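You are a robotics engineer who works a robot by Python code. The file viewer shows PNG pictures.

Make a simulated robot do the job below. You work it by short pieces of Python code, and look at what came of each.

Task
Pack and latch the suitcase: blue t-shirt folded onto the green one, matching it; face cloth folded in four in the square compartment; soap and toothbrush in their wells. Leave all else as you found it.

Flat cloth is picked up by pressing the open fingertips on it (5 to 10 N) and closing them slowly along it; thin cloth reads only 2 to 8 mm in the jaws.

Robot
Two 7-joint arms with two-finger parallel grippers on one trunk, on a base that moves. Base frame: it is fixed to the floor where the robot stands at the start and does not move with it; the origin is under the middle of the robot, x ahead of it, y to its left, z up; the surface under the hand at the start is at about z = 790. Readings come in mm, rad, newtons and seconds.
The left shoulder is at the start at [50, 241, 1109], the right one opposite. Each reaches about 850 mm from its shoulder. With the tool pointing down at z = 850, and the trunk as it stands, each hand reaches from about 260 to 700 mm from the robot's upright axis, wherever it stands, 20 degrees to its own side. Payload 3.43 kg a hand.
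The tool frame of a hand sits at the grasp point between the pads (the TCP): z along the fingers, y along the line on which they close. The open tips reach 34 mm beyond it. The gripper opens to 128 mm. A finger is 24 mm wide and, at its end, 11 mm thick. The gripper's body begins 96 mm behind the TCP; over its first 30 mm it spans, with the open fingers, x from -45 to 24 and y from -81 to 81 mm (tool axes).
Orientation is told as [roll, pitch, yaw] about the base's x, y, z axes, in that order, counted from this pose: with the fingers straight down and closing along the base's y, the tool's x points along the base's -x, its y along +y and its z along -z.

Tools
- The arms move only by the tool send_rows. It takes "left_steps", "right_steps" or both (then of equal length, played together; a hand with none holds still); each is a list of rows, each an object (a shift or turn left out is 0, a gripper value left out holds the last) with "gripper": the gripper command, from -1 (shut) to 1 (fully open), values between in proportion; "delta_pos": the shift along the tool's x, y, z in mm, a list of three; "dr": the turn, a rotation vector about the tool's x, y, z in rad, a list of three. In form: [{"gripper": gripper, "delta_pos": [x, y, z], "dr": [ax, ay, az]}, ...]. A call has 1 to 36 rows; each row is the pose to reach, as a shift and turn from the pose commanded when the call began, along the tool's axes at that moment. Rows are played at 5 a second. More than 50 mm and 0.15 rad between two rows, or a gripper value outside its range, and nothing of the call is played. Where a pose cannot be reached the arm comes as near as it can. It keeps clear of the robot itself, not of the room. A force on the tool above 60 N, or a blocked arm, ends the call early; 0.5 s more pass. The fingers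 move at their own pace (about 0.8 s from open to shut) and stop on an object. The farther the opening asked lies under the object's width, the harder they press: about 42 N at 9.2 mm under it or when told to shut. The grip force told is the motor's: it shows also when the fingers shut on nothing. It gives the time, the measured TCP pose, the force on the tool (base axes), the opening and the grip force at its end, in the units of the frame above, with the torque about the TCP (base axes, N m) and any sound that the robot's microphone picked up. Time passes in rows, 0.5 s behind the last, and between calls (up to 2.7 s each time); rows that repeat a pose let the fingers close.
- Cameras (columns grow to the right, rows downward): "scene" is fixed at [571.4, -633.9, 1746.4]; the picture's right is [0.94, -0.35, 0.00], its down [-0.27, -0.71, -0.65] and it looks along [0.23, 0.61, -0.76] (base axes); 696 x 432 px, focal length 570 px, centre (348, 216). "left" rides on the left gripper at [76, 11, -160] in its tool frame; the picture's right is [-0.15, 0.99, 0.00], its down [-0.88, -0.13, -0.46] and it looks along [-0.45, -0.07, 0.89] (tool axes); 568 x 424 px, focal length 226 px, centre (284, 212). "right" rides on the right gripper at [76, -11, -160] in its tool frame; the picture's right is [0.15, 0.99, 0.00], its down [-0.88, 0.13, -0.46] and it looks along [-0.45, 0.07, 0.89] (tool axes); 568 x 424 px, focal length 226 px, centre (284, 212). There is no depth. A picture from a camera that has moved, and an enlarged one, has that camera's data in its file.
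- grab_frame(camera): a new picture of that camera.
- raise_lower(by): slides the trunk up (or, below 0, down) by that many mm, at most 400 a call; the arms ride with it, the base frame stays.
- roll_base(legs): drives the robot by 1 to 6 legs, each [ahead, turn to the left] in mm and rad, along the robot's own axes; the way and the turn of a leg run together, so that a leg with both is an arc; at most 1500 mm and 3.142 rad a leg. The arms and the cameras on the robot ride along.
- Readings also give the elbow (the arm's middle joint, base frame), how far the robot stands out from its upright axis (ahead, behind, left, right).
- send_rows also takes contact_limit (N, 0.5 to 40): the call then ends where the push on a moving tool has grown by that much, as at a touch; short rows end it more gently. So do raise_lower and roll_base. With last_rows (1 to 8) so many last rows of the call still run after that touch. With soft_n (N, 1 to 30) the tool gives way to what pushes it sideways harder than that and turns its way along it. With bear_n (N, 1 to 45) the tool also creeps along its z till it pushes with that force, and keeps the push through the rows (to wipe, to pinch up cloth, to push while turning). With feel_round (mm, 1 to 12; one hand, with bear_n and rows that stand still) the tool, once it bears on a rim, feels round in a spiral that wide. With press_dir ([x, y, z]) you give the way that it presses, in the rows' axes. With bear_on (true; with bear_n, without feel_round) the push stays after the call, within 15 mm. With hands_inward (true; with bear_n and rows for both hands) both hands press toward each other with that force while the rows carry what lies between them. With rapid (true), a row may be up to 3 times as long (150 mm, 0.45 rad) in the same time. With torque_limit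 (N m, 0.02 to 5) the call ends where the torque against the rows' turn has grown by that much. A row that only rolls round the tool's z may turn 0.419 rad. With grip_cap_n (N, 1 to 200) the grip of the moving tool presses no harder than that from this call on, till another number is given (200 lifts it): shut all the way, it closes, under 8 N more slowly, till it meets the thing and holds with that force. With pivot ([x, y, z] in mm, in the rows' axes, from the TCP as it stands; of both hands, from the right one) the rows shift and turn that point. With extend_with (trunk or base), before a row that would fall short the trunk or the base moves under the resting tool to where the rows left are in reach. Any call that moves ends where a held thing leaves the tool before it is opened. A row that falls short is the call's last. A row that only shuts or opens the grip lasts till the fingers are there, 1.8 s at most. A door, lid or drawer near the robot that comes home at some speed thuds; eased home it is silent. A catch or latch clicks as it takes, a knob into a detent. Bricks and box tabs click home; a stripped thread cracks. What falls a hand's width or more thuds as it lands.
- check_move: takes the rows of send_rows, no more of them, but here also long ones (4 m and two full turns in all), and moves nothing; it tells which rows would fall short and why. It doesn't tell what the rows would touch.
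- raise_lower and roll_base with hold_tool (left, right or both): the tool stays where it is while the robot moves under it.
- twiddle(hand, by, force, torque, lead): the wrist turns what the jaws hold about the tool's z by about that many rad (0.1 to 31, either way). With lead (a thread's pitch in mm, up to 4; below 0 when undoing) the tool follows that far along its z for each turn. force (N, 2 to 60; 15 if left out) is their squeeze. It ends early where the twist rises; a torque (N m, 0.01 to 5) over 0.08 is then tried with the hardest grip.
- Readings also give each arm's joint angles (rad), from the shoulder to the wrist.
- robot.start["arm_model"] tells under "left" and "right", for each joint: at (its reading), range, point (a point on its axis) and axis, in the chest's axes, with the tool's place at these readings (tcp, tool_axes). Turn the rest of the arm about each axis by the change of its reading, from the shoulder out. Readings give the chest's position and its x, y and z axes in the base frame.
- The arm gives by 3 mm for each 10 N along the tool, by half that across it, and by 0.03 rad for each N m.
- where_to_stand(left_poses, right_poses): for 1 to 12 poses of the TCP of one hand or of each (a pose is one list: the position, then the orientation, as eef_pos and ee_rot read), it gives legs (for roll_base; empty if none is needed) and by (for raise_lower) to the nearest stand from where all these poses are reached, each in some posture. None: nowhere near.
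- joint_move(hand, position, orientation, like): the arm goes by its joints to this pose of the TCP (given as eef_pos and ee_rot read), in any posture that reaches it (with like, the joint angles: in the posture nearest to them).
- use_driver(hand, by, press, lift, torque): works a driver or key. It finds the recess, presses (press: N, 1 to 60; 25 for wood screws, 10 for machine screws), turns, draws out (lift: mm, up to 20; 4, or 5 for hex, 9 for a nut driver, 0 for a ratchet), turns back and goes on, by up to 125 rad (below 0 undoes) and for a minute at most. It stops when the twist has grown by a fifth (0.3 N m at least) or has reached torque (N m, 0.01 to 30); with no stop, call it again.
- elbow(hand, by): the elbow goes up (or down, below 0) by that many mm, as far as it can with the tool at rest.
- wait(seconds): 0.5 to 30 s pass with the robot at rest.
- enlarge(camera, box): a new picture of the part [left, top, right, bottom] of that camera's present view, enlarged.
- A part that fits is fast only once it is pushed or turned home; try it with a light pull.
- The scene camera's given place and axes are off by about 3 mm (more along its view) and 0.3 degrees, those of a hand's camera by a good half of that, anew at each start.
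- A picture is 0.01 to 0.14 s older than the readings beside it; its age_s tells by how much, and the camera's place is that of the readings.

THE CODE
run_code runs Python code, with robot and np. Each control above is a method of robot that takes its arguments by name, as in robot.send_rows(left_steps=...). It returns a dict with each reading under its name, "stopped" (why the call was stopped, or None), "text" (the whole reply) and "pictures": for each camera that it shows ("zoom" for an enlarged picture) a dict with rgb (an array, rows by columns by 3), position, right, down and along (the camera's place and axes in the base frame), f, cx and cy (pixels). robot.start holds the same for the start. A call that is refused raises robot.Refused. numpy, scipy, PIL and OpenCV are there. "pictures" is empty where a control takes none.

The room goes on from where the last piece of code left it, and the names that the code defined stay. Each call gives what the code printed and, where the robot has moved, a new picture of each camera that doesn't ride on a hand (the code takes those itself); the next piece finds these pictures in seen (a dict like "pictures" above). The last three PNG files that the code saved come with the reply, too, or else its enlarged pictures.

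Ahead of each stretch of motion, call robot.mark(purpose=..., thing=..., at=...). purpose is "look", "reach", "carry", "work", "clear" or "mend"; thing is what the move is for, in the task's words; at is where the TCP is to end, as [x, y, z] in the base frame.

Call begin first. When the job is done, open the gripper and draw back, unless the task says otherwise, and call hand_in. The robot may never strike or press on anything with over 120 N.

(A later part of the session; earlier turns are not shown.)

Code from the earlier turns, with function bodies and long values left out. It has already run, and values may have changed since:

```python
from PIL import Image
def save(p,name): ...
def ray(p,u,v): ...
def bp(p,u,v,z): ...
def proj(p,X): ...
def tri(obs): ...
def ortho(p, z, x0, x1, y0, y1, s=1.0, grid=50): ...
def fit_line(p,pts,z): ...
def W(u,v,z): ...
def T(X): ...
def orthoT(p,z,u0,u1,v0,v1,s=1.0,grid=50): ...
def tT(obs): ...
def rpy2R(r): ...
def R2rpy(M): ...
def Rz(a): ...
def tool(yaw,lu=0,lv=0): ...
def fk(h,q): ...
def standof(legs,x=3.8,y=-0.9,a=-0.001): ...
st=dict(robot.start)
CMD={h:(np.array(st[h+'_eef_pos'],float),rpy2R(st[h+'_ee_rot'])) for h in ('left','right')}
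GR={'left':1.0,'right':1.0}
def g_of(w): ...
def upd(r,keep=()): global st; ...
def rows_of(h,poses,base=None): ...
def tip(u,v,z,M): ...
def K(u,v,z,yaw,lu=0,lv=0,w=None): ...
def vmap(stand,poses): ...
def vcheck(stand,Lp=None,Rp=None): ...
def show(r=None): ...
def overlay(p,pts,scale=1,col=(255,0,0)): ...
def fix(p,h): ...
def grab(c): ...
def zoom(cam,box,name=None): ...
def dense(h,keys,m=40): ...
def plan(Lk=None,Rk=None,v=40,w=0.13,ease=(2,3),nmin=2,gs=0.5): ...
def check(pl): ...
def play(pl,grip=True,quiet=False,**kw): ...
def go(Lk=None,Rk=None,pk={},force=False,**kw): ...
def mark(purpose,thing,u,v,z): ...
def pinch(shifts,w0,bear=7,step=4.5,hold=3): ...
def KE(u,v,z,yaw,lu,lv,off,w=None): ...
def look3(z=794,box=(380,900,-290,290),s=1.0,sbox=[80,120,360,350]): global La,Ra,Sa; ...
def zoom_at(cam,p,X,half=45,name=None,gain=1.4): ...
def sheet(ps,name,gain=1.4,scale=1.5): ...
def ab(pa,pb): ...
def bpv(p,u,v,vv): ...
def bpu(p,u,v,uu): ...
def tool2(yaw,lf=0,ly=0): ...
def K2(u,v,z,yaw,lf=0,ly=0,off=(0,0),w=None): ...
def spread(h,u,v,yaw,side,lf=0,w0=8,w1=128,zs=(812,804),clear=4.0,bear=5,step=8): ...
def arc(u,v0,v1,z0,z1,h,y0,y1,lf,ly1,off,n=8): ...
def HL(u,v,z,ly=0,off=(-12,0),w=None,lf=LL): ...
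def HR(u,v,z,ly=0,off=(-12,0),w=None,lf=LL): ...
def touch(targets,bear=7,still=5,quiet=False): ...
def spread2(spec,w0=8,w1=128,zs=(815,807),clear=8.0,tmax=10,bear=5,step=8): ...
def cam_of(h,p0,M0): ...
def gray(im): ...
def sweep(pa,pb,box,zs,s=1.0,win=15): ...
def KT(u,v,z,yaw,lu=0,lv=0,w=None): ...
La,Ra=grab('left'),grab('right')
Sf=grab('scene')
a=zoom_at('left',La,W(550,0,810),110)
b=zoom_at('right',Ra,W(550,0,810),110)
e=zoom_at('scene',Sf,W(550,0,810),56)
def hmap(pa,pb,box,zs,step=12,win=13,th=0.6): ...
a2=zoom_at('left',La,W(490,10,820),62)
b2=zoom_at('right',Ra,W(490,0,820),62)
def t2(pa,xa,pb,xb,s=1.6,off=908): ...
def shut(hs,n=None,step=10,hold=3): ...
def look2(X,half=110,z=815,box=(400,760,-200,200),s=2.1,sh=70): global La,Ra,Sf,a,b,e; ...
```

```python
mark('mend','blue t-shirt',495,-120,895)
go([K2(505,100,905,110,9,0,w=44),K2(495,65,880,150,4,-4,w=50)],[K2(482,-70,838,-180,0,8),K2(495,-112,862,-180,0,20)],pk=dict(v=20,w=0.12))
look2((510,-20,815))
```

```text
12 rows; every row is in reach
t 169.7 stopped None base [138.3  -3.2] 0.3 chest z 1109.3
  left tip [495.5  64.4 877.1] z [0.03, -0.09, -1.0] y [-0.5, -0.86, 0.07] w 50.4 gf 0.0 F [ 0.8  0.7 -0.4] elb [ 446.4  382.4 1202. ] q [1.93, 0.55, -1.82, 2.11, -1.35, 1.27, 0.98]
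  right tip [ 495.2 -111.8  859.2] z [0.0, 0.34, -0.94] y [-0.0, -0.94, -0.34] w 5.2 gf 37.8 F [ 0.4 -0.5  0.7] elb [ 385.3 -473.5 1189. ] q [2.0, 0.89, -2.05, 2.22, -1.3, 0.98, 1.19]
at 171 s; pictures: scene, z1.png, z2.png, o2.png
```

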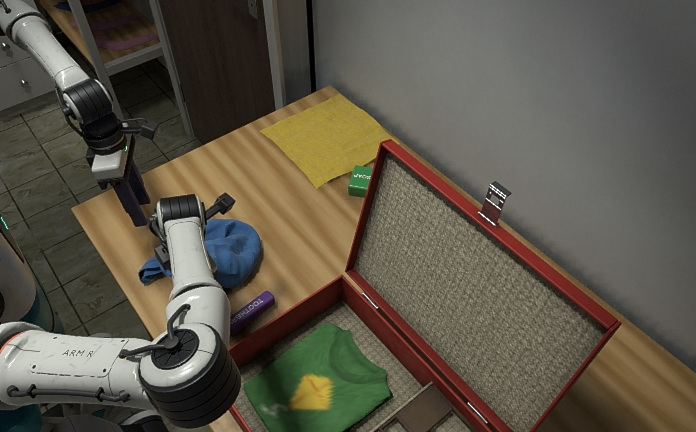

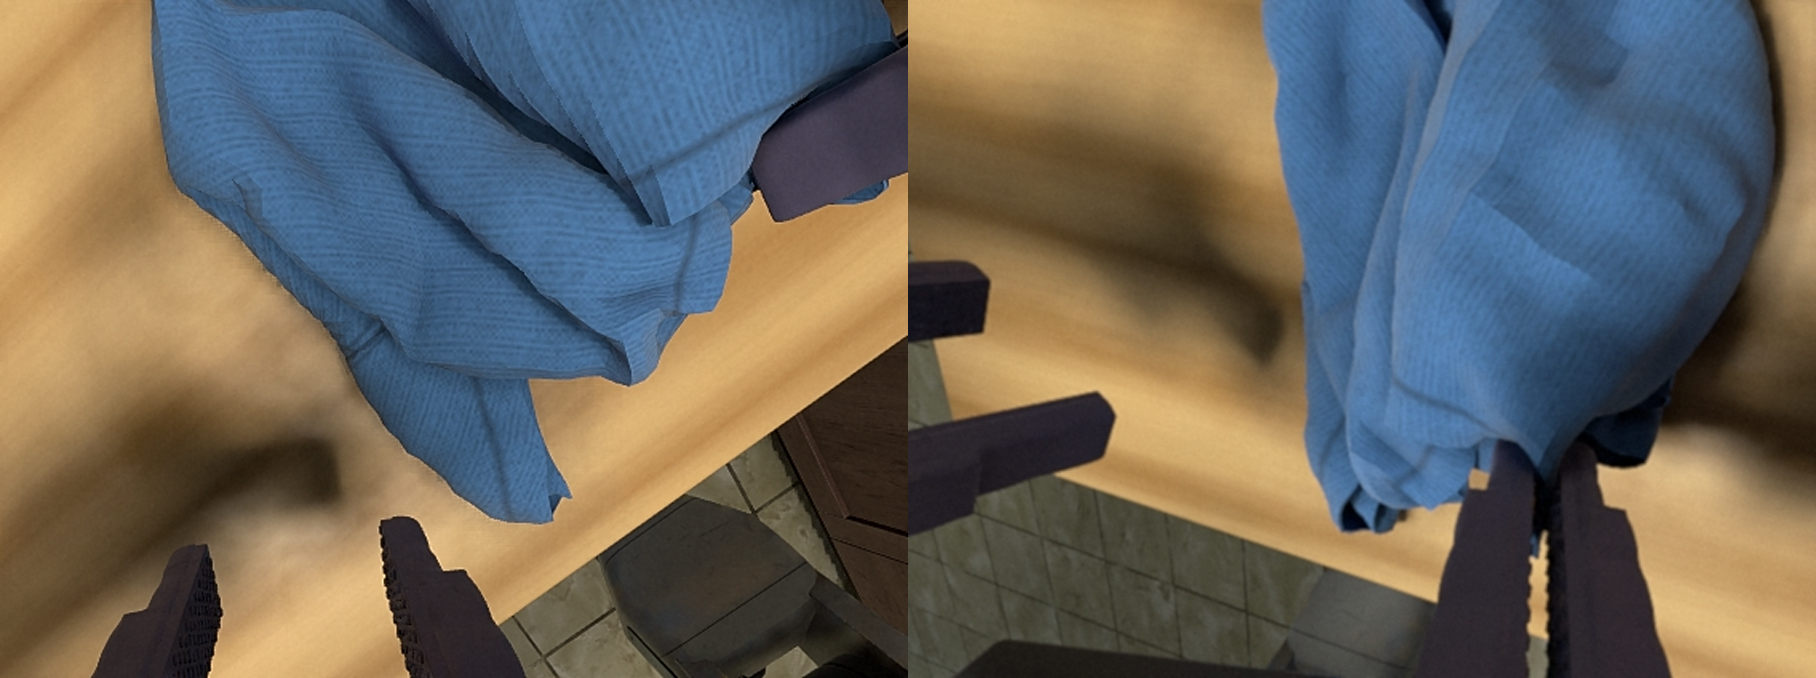

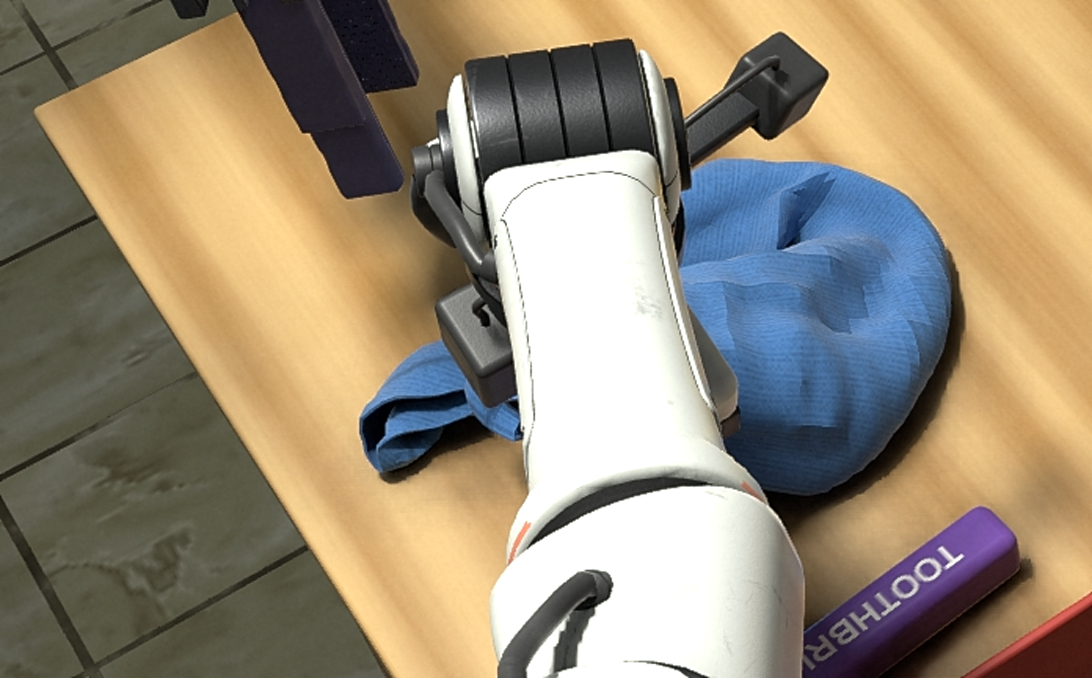

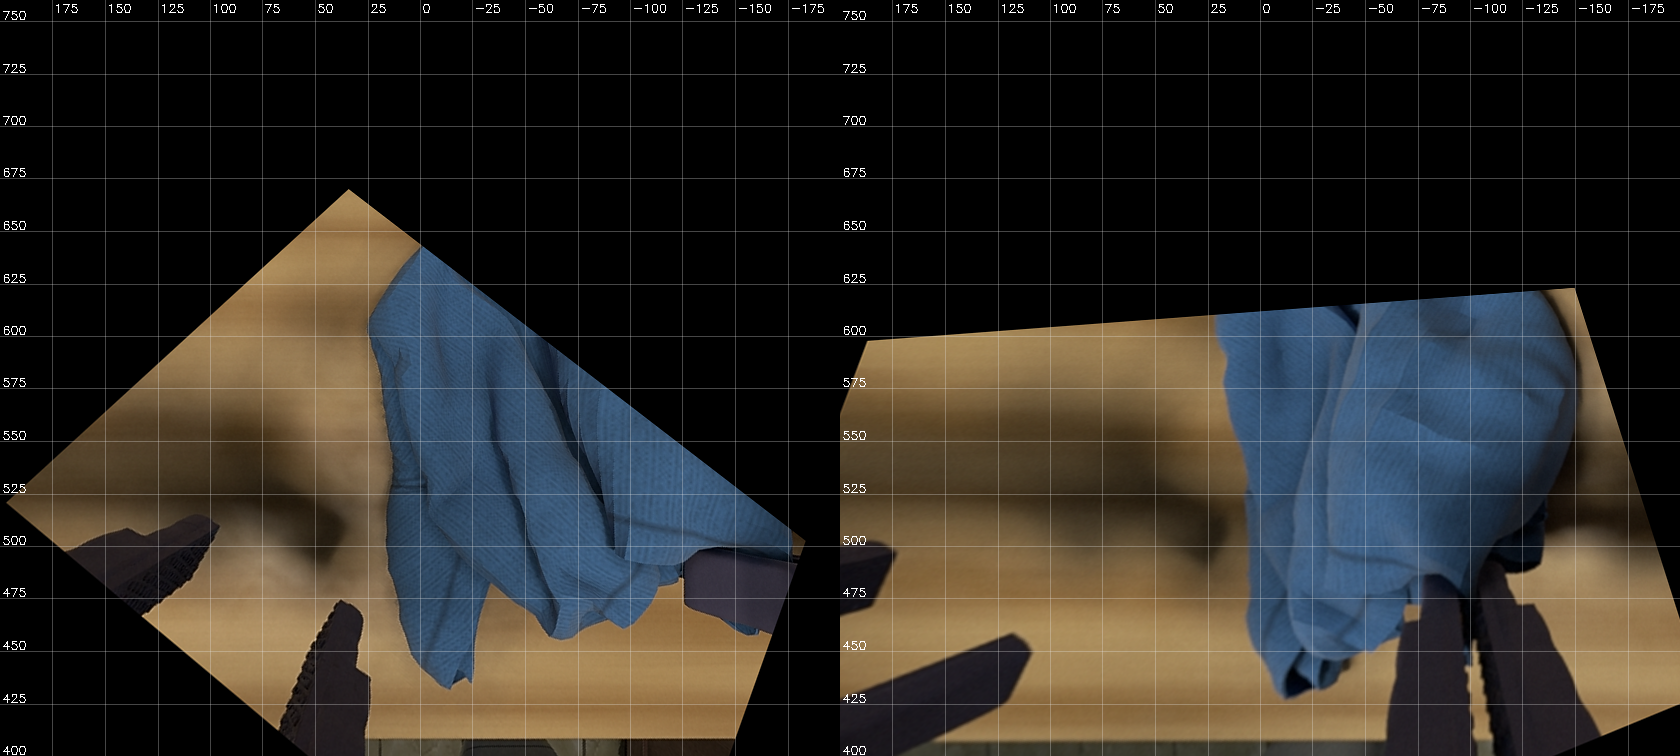

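```python
a2=zoom_at('left',La,W(475,-50,835),50); b2=zoom_at('right',Ra,W(475,-50,835),50); sheet([a2,b2],'z1.png',1.4,1.6)
def epi(pa,xa,s=1.6,zs=(810,820,830,840,850,860),pb=None,off=908):
    for z in zs:
        X=bp(pa,xa[0]/s,xa[1]/s,z); print(T(X), None if pb is None else proj(pb,X)*s+[off,0])
epi(a,(630,384),pb=b2); epi(a,(712,310),pb=b2)
```

```text
[456.1 -63.7 810. ] [1496.   419.9]
[459.6 -60.  820. ] [1453.6  414.5]
[463.2 -56.2 830. ] [1408.2  408.9]
[466.7 -52.5 840. ] [1359.3  402.7]
[470.3 -48.7 850. ] [1306.7  396.1]
[473.8 -45.  860. ] [1249.9  389. ]
[459.7 -99.1 810. ] [1679.8  454.7]
[463.1 -94.  820. ] [1635.  449.]
[466.5 -88.9 830. ] [1586.9  442.9]
[469.9 -83.9 840. ] [1535.4  436.4]
[473.3 -78.8 850. ] [1479.8  429.4]
[476.7 -73.7 860. ] [1419.9  421.8]
at 171 s; pictures: z1.png
```

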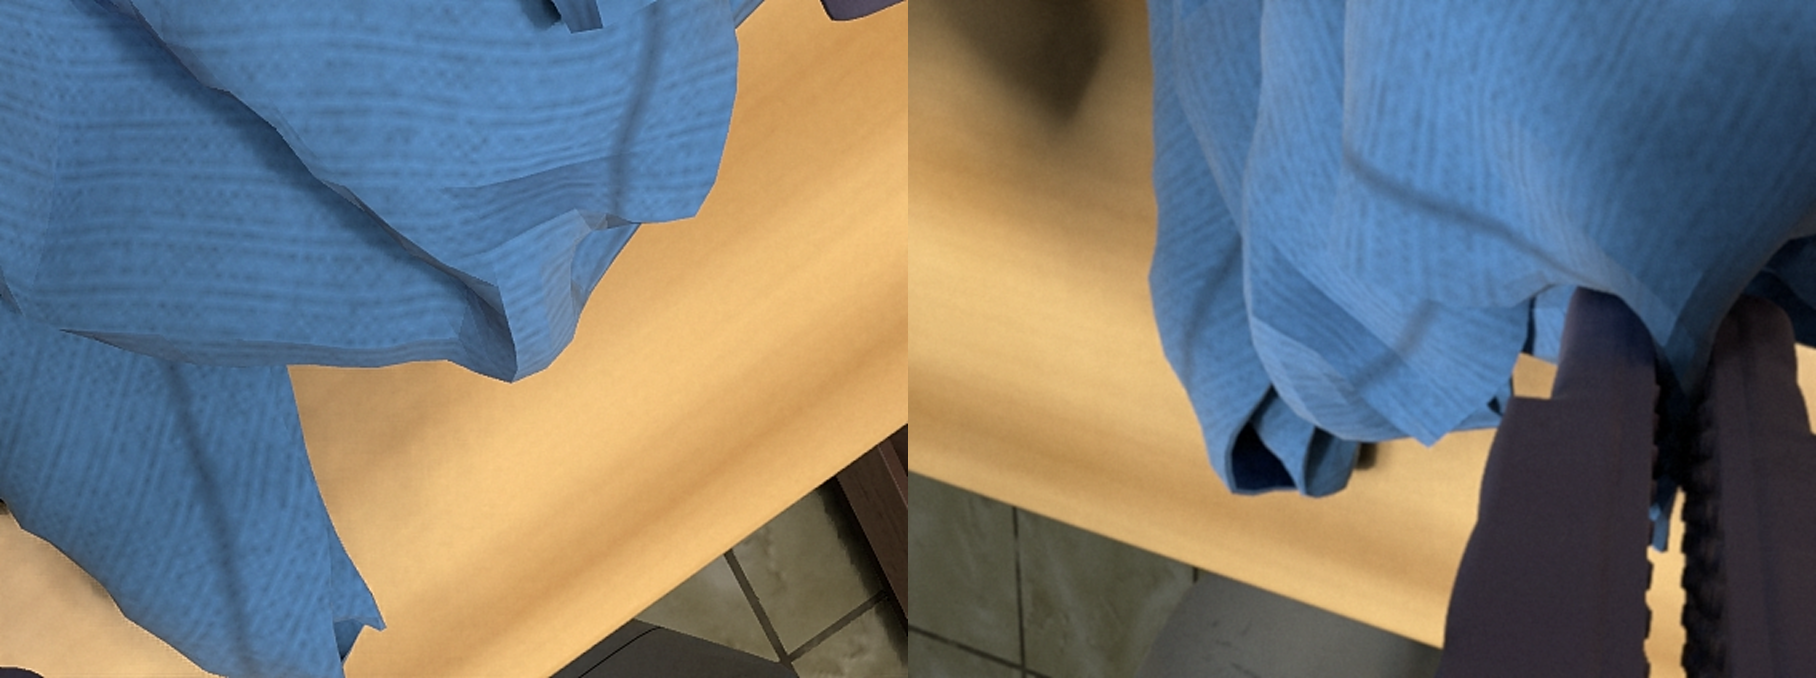

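```python
mark('mend','blue t-shirt',480,-35,858)
go([K2(484,0,880,172,0,-18,w=44),K2(481,-34,856,180,0,-25,w=44),K2(481,-47,826,180,0,-25,w=44)],[K2(495,-113,862,-180,0,24),K2(495,-114,862,-180,0,27),K2(495,-114,862,-180,0,27)],pk=dict(v=24,w=0.12),quiet=True)
shut(['left'],step=8)
look2((490,-60,835),half=80)
```

```text
10 rows; every row is in reach
t 176.8 stopped None base [138.3  -3.2] 0.3 chest z 1109.3
  left tip [481.8 -46.7 823. ] z [0.01, -0.42, -0.91] y [-0.0, -0.91, 0.42] w 2.4 gf 35.9 F [-0.3  1.9 -0.2] elb [ 471.1  354.6 1157. ] q [1.76, 0.44, -1.91, 2.09, -1.58, 0.83, 1.62]
  right tip [ 495.9 -114.8  859.4] z [0.0, 0.45, -0.89] y [0.0, -0.89, -0.45] w 5.2 gf 37.1 F [-0.7 -1.2  1.5] elb [ 361.5 -495.4 1174. ] q [1.99, 1.0, -2.08, 2.23, -1.26, 0.89, 1.05]
  > left_mean force: [-0.79, 1.69, -0.18]
  > right_mean force: [-0.34, -1.33, 1.52]
at 178 s; pictures: scene, z1.png, z2.png, o2.png
```

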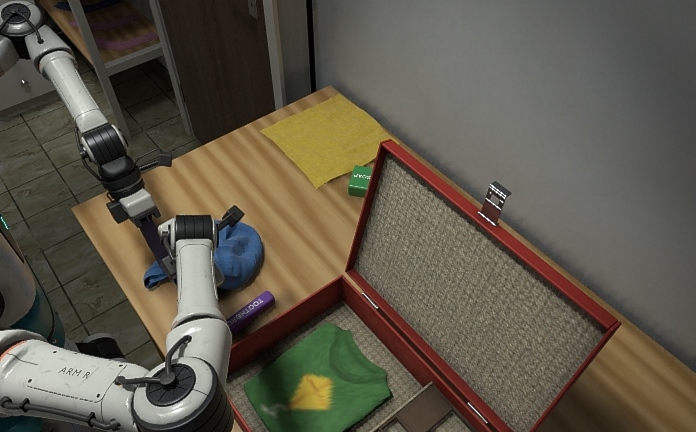

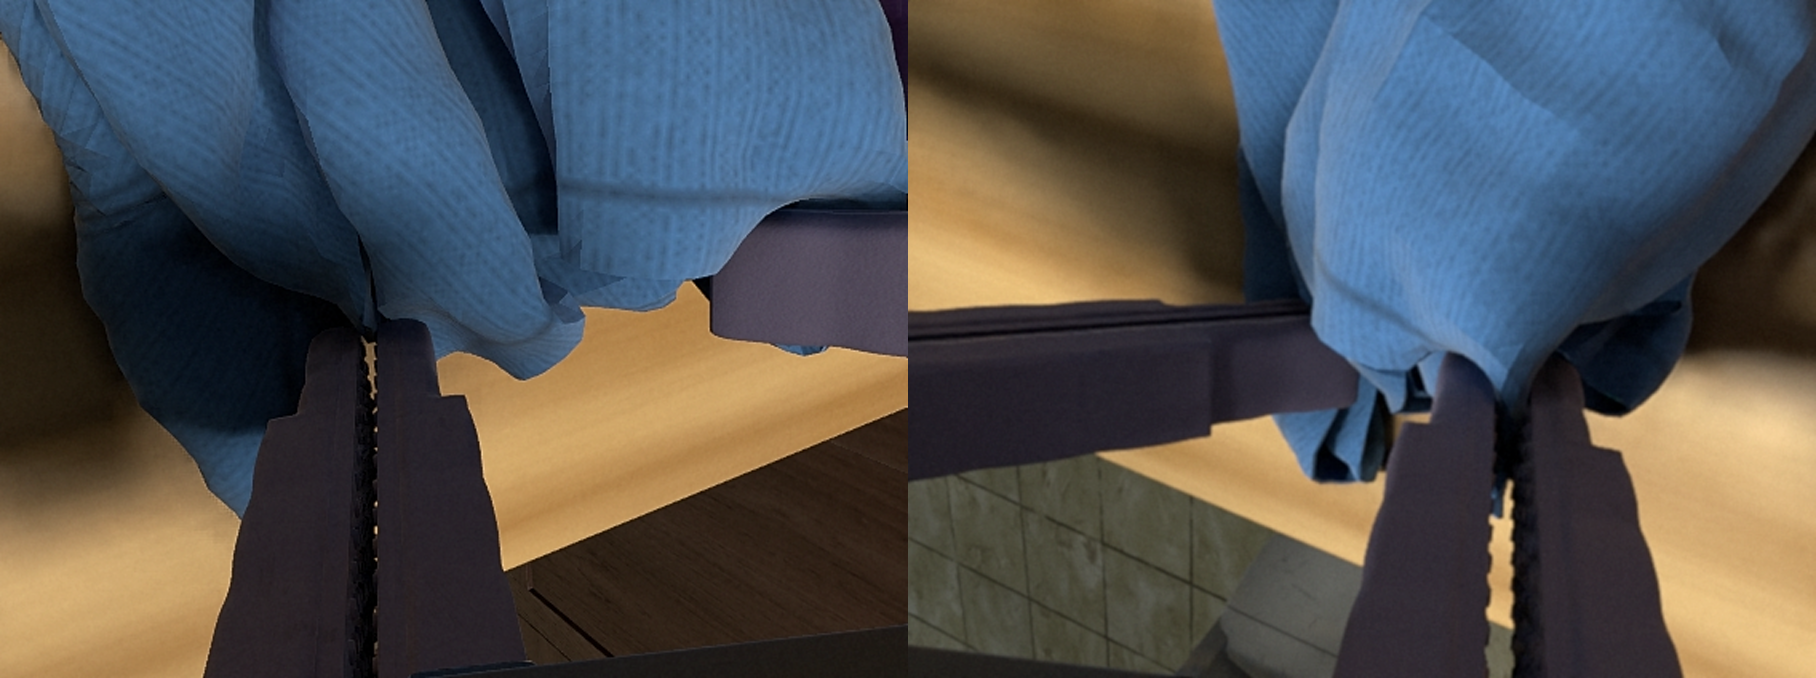

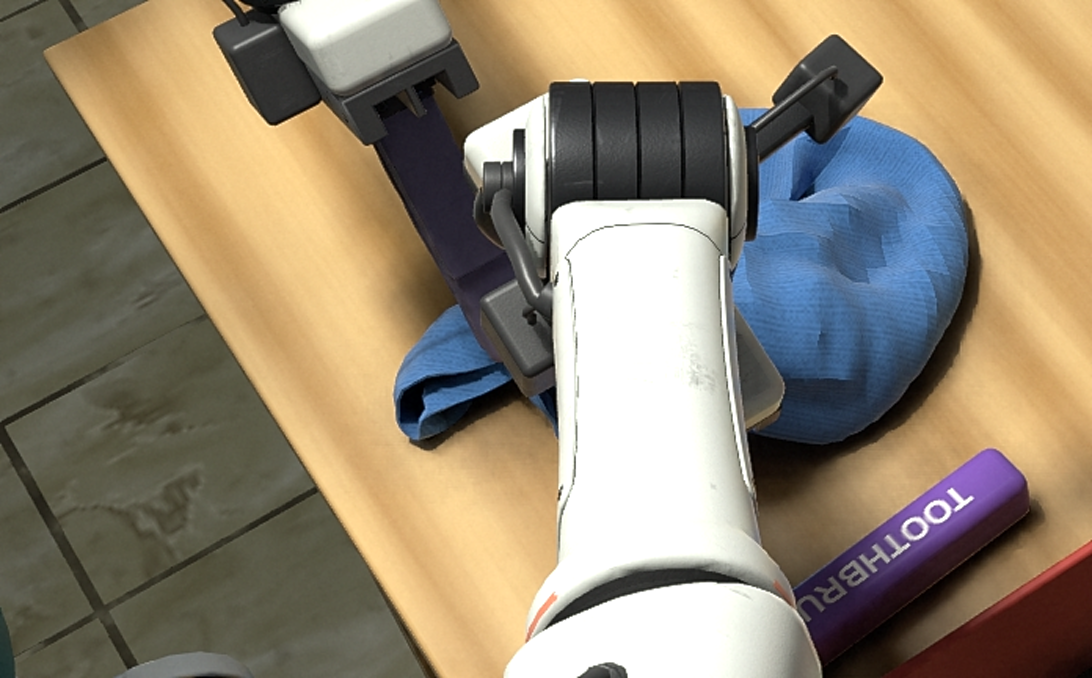

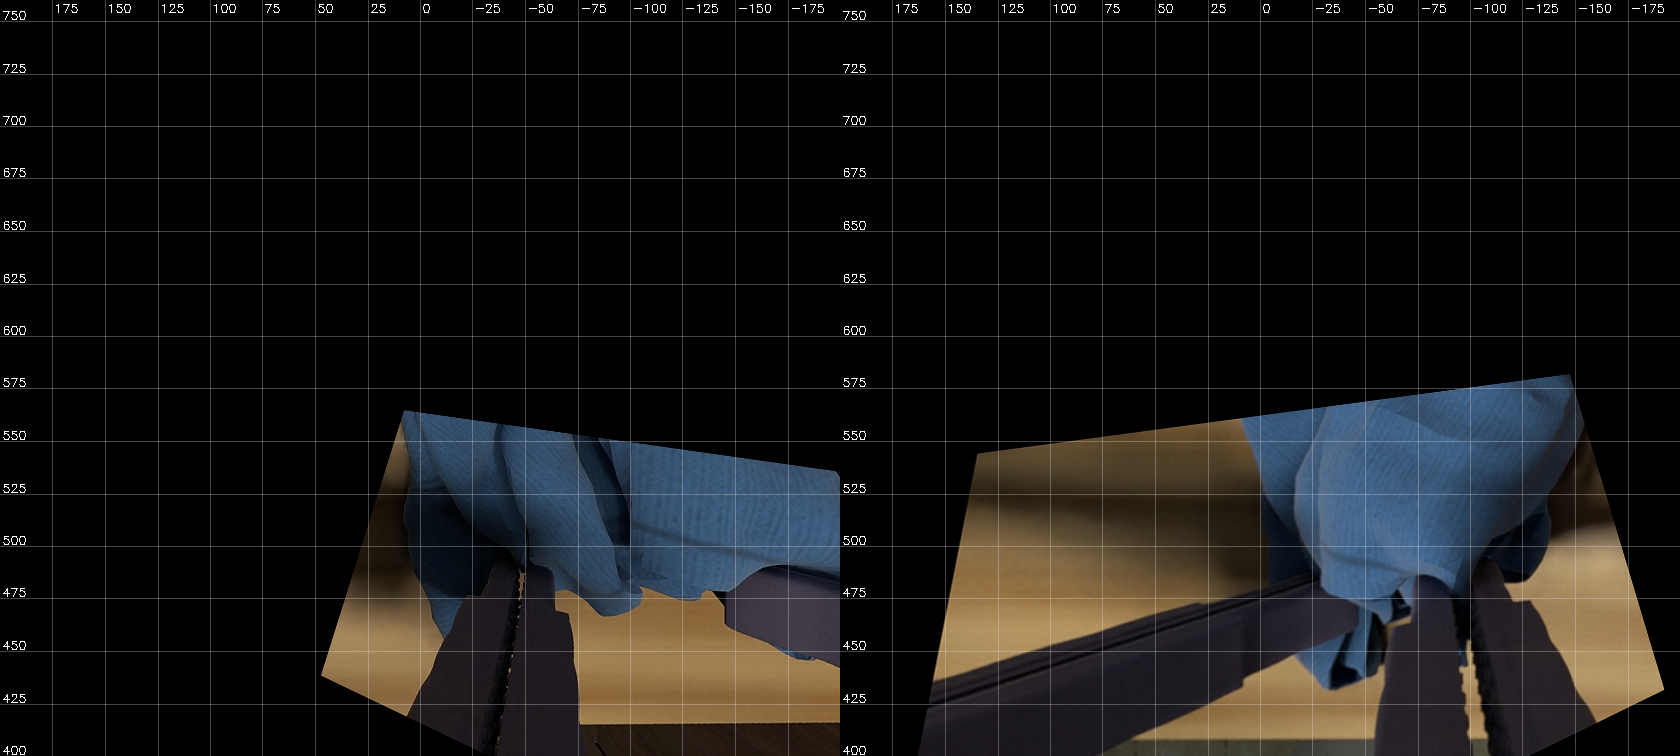

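```python
mark('mend','blue t-shirt',520,60,960)
go([K2(490,-10,865,180,0,-24),K2(520,50,935,180,0,-22)],[K2(497,-100,880,-180,0,25),K2(520,-78,935,-180,0,22)],pk=dict(v=18,w=0.1))
look2((530,-15,880),half=150,z=870,sh=75)
```

```text
11 rows; every row is in reach
t 180.5 stopped None base [138.3  -3.2] 0.3 chest z 1109.3
  left tip [520.4  49.8 932.6] z [0.0, -0.37, -0.93] y [0.0, -0.93, 0.37] w 2.1 gf 36.3 F [ 0.8  1.2 -0.1] elb [ 415.1  432.3 1192. ] q [1.93, 0.74, -1.74, 2.05, -1.18, 1.16, 1.25]
  right tip [520.4 -78.2 932.6] z [0.0, 0.37, -0.93] y [0.0, -0.93, -0.37] w 5.2 gf 37.4 F [-0.7 -2.4  1. ] elb [ 396.1 -449.6 1220. ] q [2.1, 0.78, -1.93, 2.07, -1.08, 1.07, 1.15]
at 181 s; pictures: scene, z1.png, z2.png, o2.png
```

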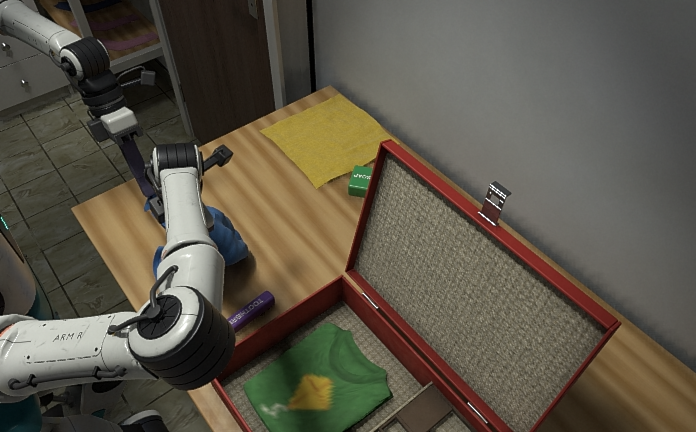

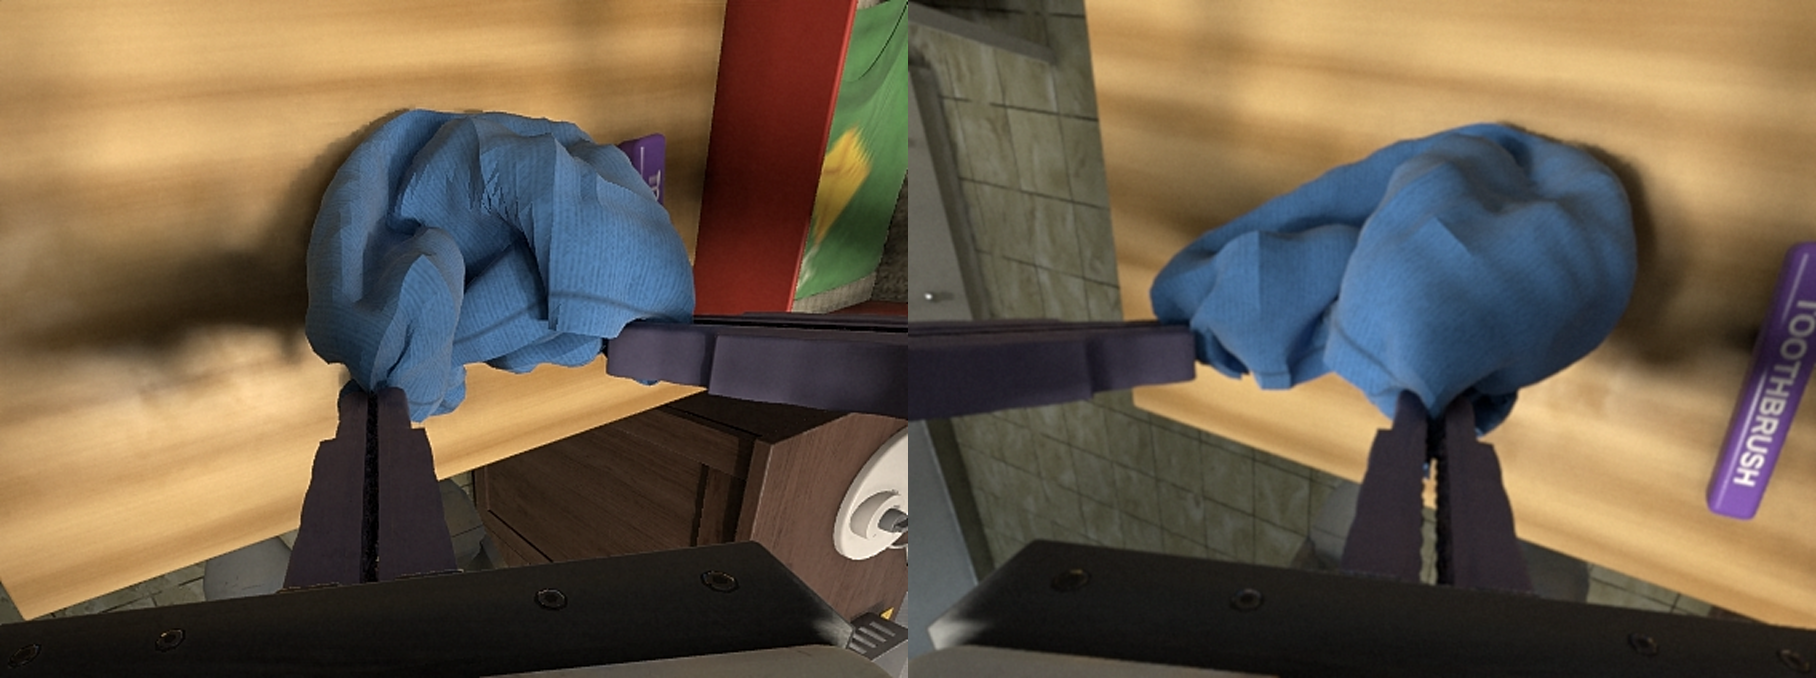

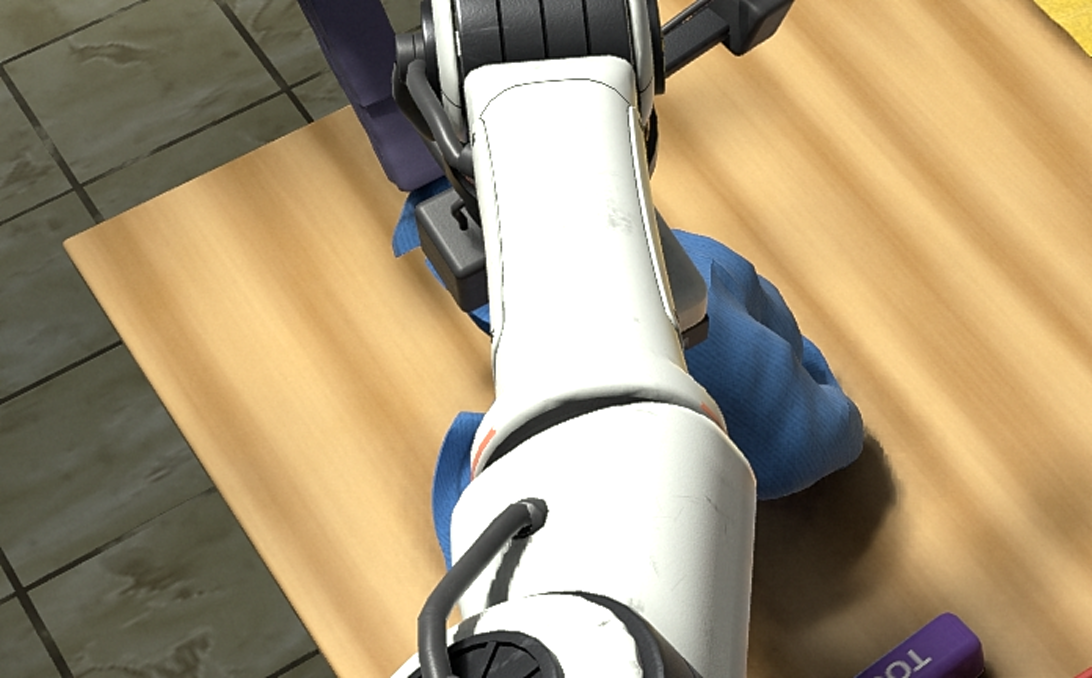

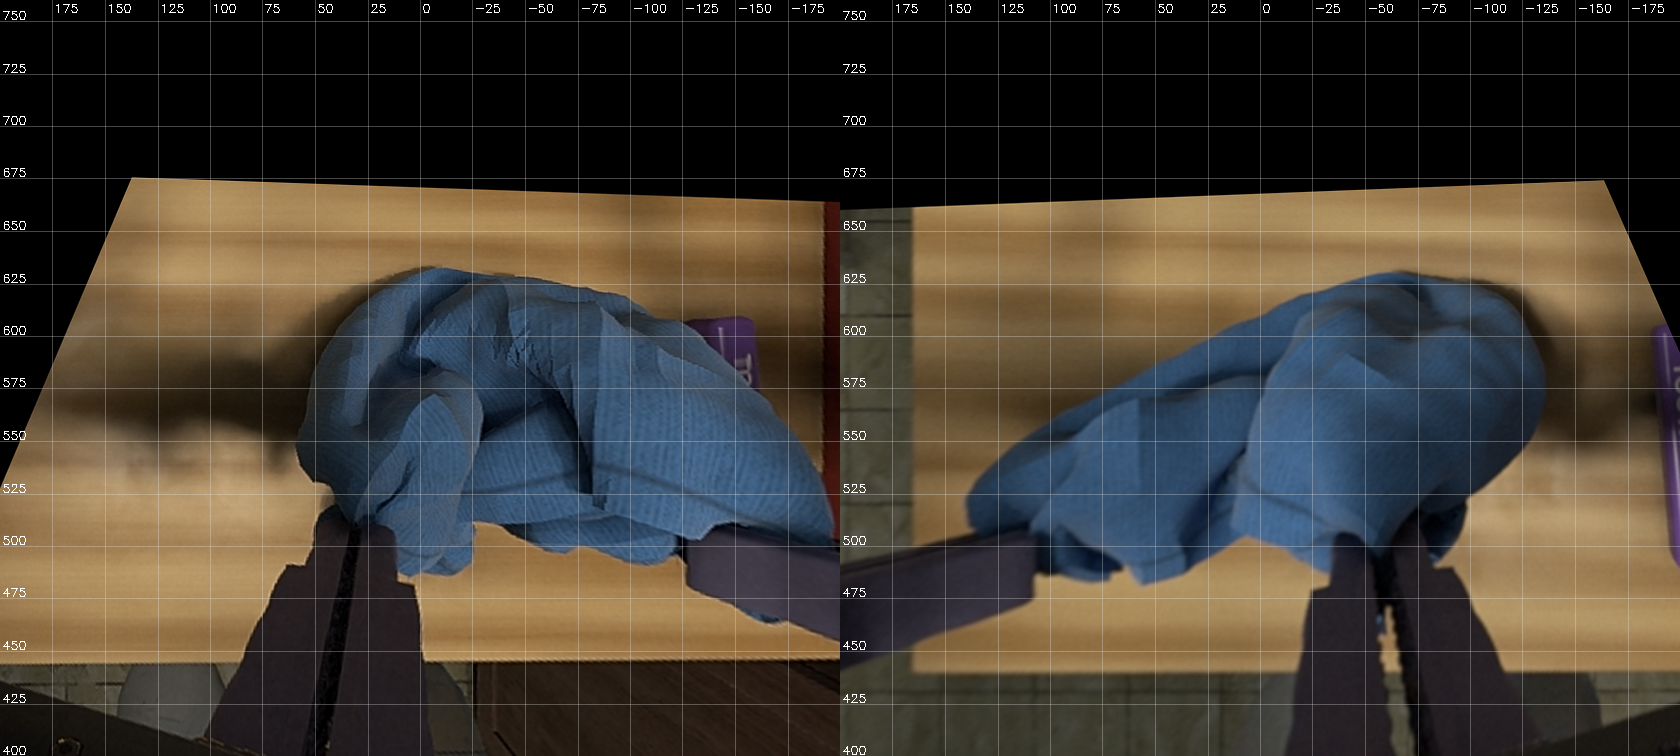

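```python
mark('mend','blue t-shirt',530,92,1180)
go([K2(525,80,1010,180,0,-24),K2(530,90,1150,180,0,-28)],[K2(525,-92,1010,-180,0,24),K2(530,-98,1150,-180,0,28)],pk=dict(v=25,w=0.1))
look2((530,-5,1050),half=190,z=1100,sh=120)
```

```text
12 rows; every row is in reach
t 183.9 stopped None base [138.3  -3.2] 0.3 chest z 1109.0
  left tip [ 529.4   89.3 1147.2] z [0.01, -0.46, -0.89] y [-0.0, -0.89, 0.46] w 2.1 gf 36.5 F [ 0.5  1.5 -0.5] elb [ 377.7  436.8 1252. ] q [2.21, 0.76, -1.51, 1.67, -0.79, 1.57, 1.09]
  right tip [ 530.1  -98.1 1148. ] z [-0.0, 0.47, -0.88] y [0.0, -0.88, -0.47] w 5.2 gf 37.5 F [-0.3 -1.7  1.4] elb [ 363.4 -446.6 1270. ] q [2.33, 0.77, -1.68, 1.67, -0.7, 1.52, 1.02]
at 185 s; pictures: scene, z1.png, z2.png, o2.png
```

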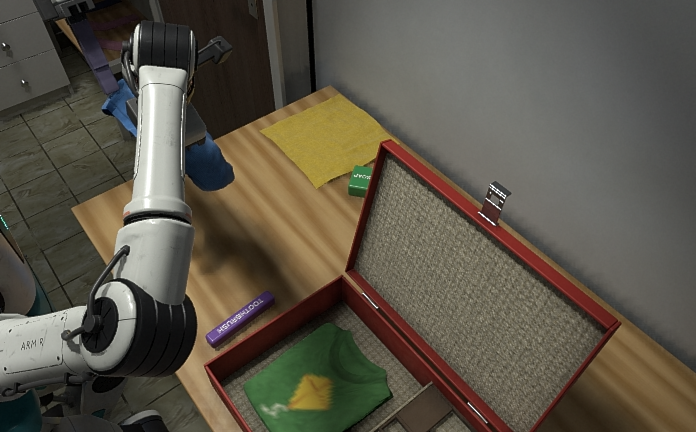

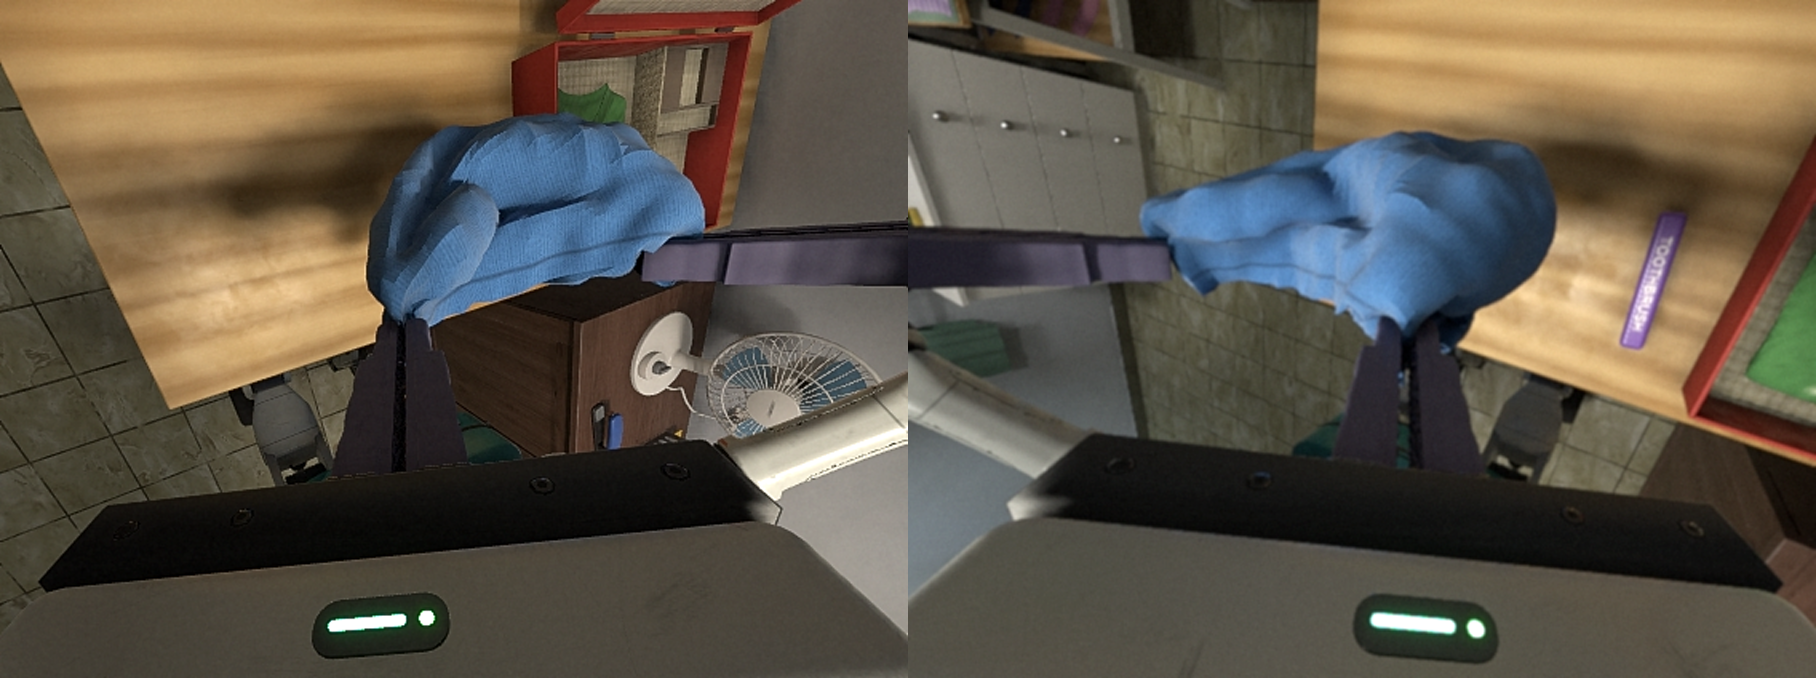

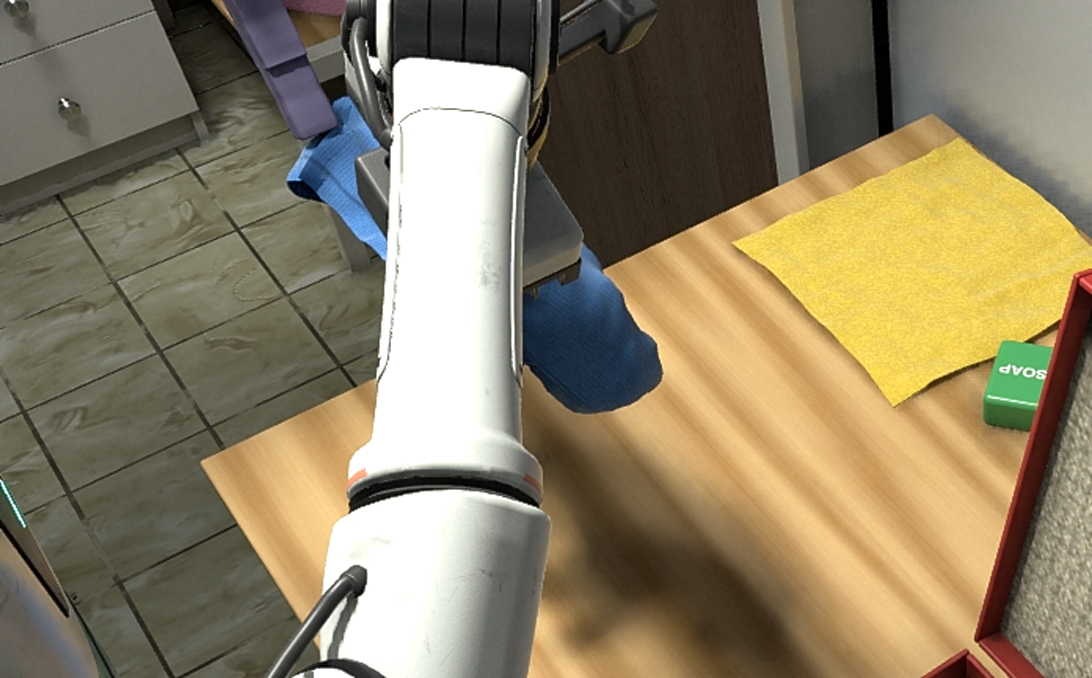

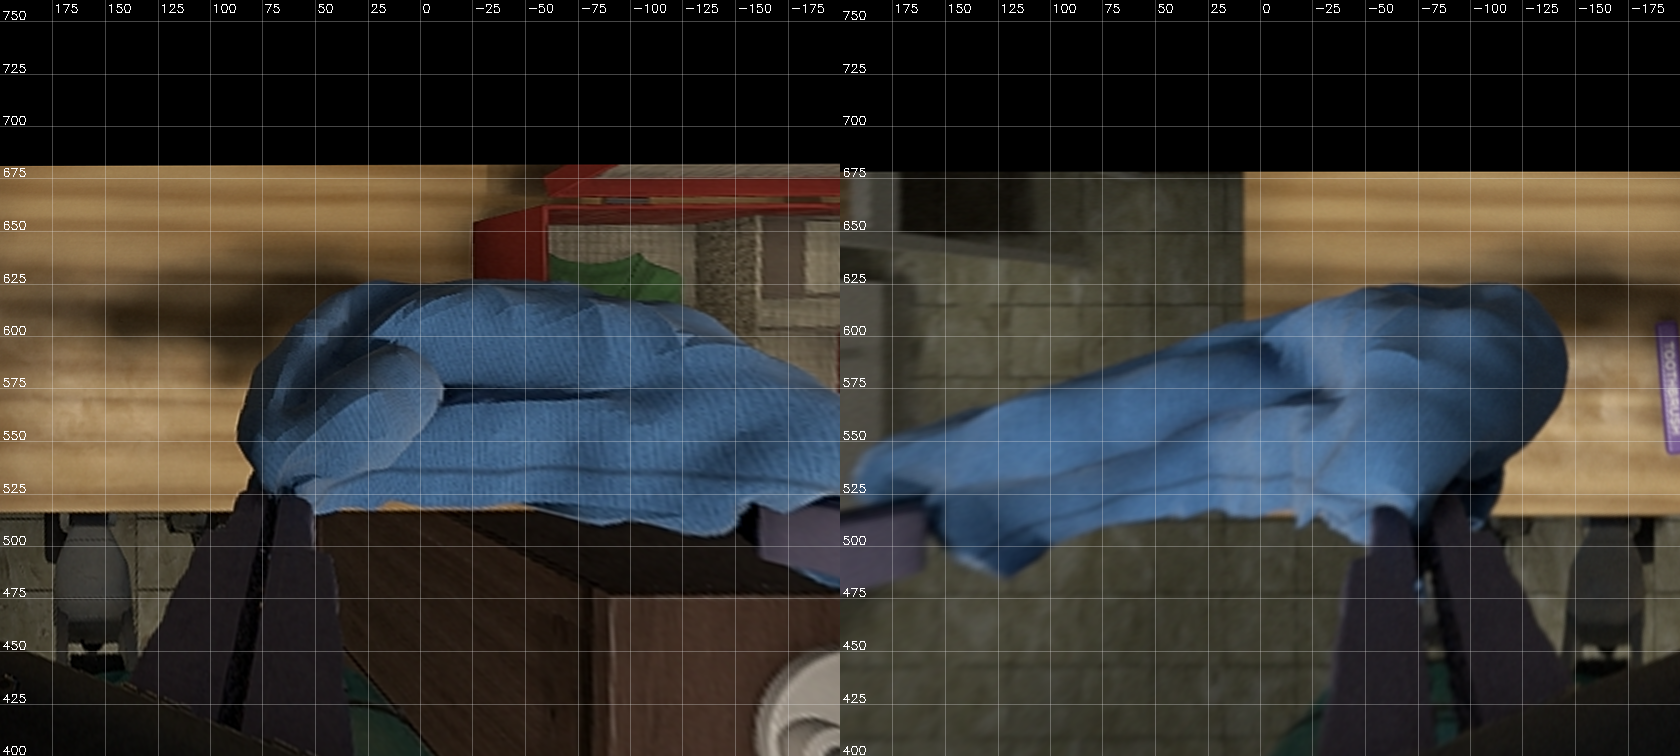

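```python
a2=zoom_at('left',La,W(535,-85,1120),45); b2=zoom_at('right',Ra,W(535,-98,1140),55); sheet([a2,b2],'z1.png',1.5,1.6)
e=zoom('scene',[90,60,270,220]); sheet([e],'z2.png',1.8,2)
print([bpv(Sf,u,v,vv) for u,v,vv in [(210,190,-60),(233,175,-60),(210,190,-100)]])
```

```text
[array([597.7, -60. , 988.3]), array([647.6, -60. , 995.9]), array([ 584. , -100. , 1030.5])]
at 185 s; pictures: z1.png, z2.png
```

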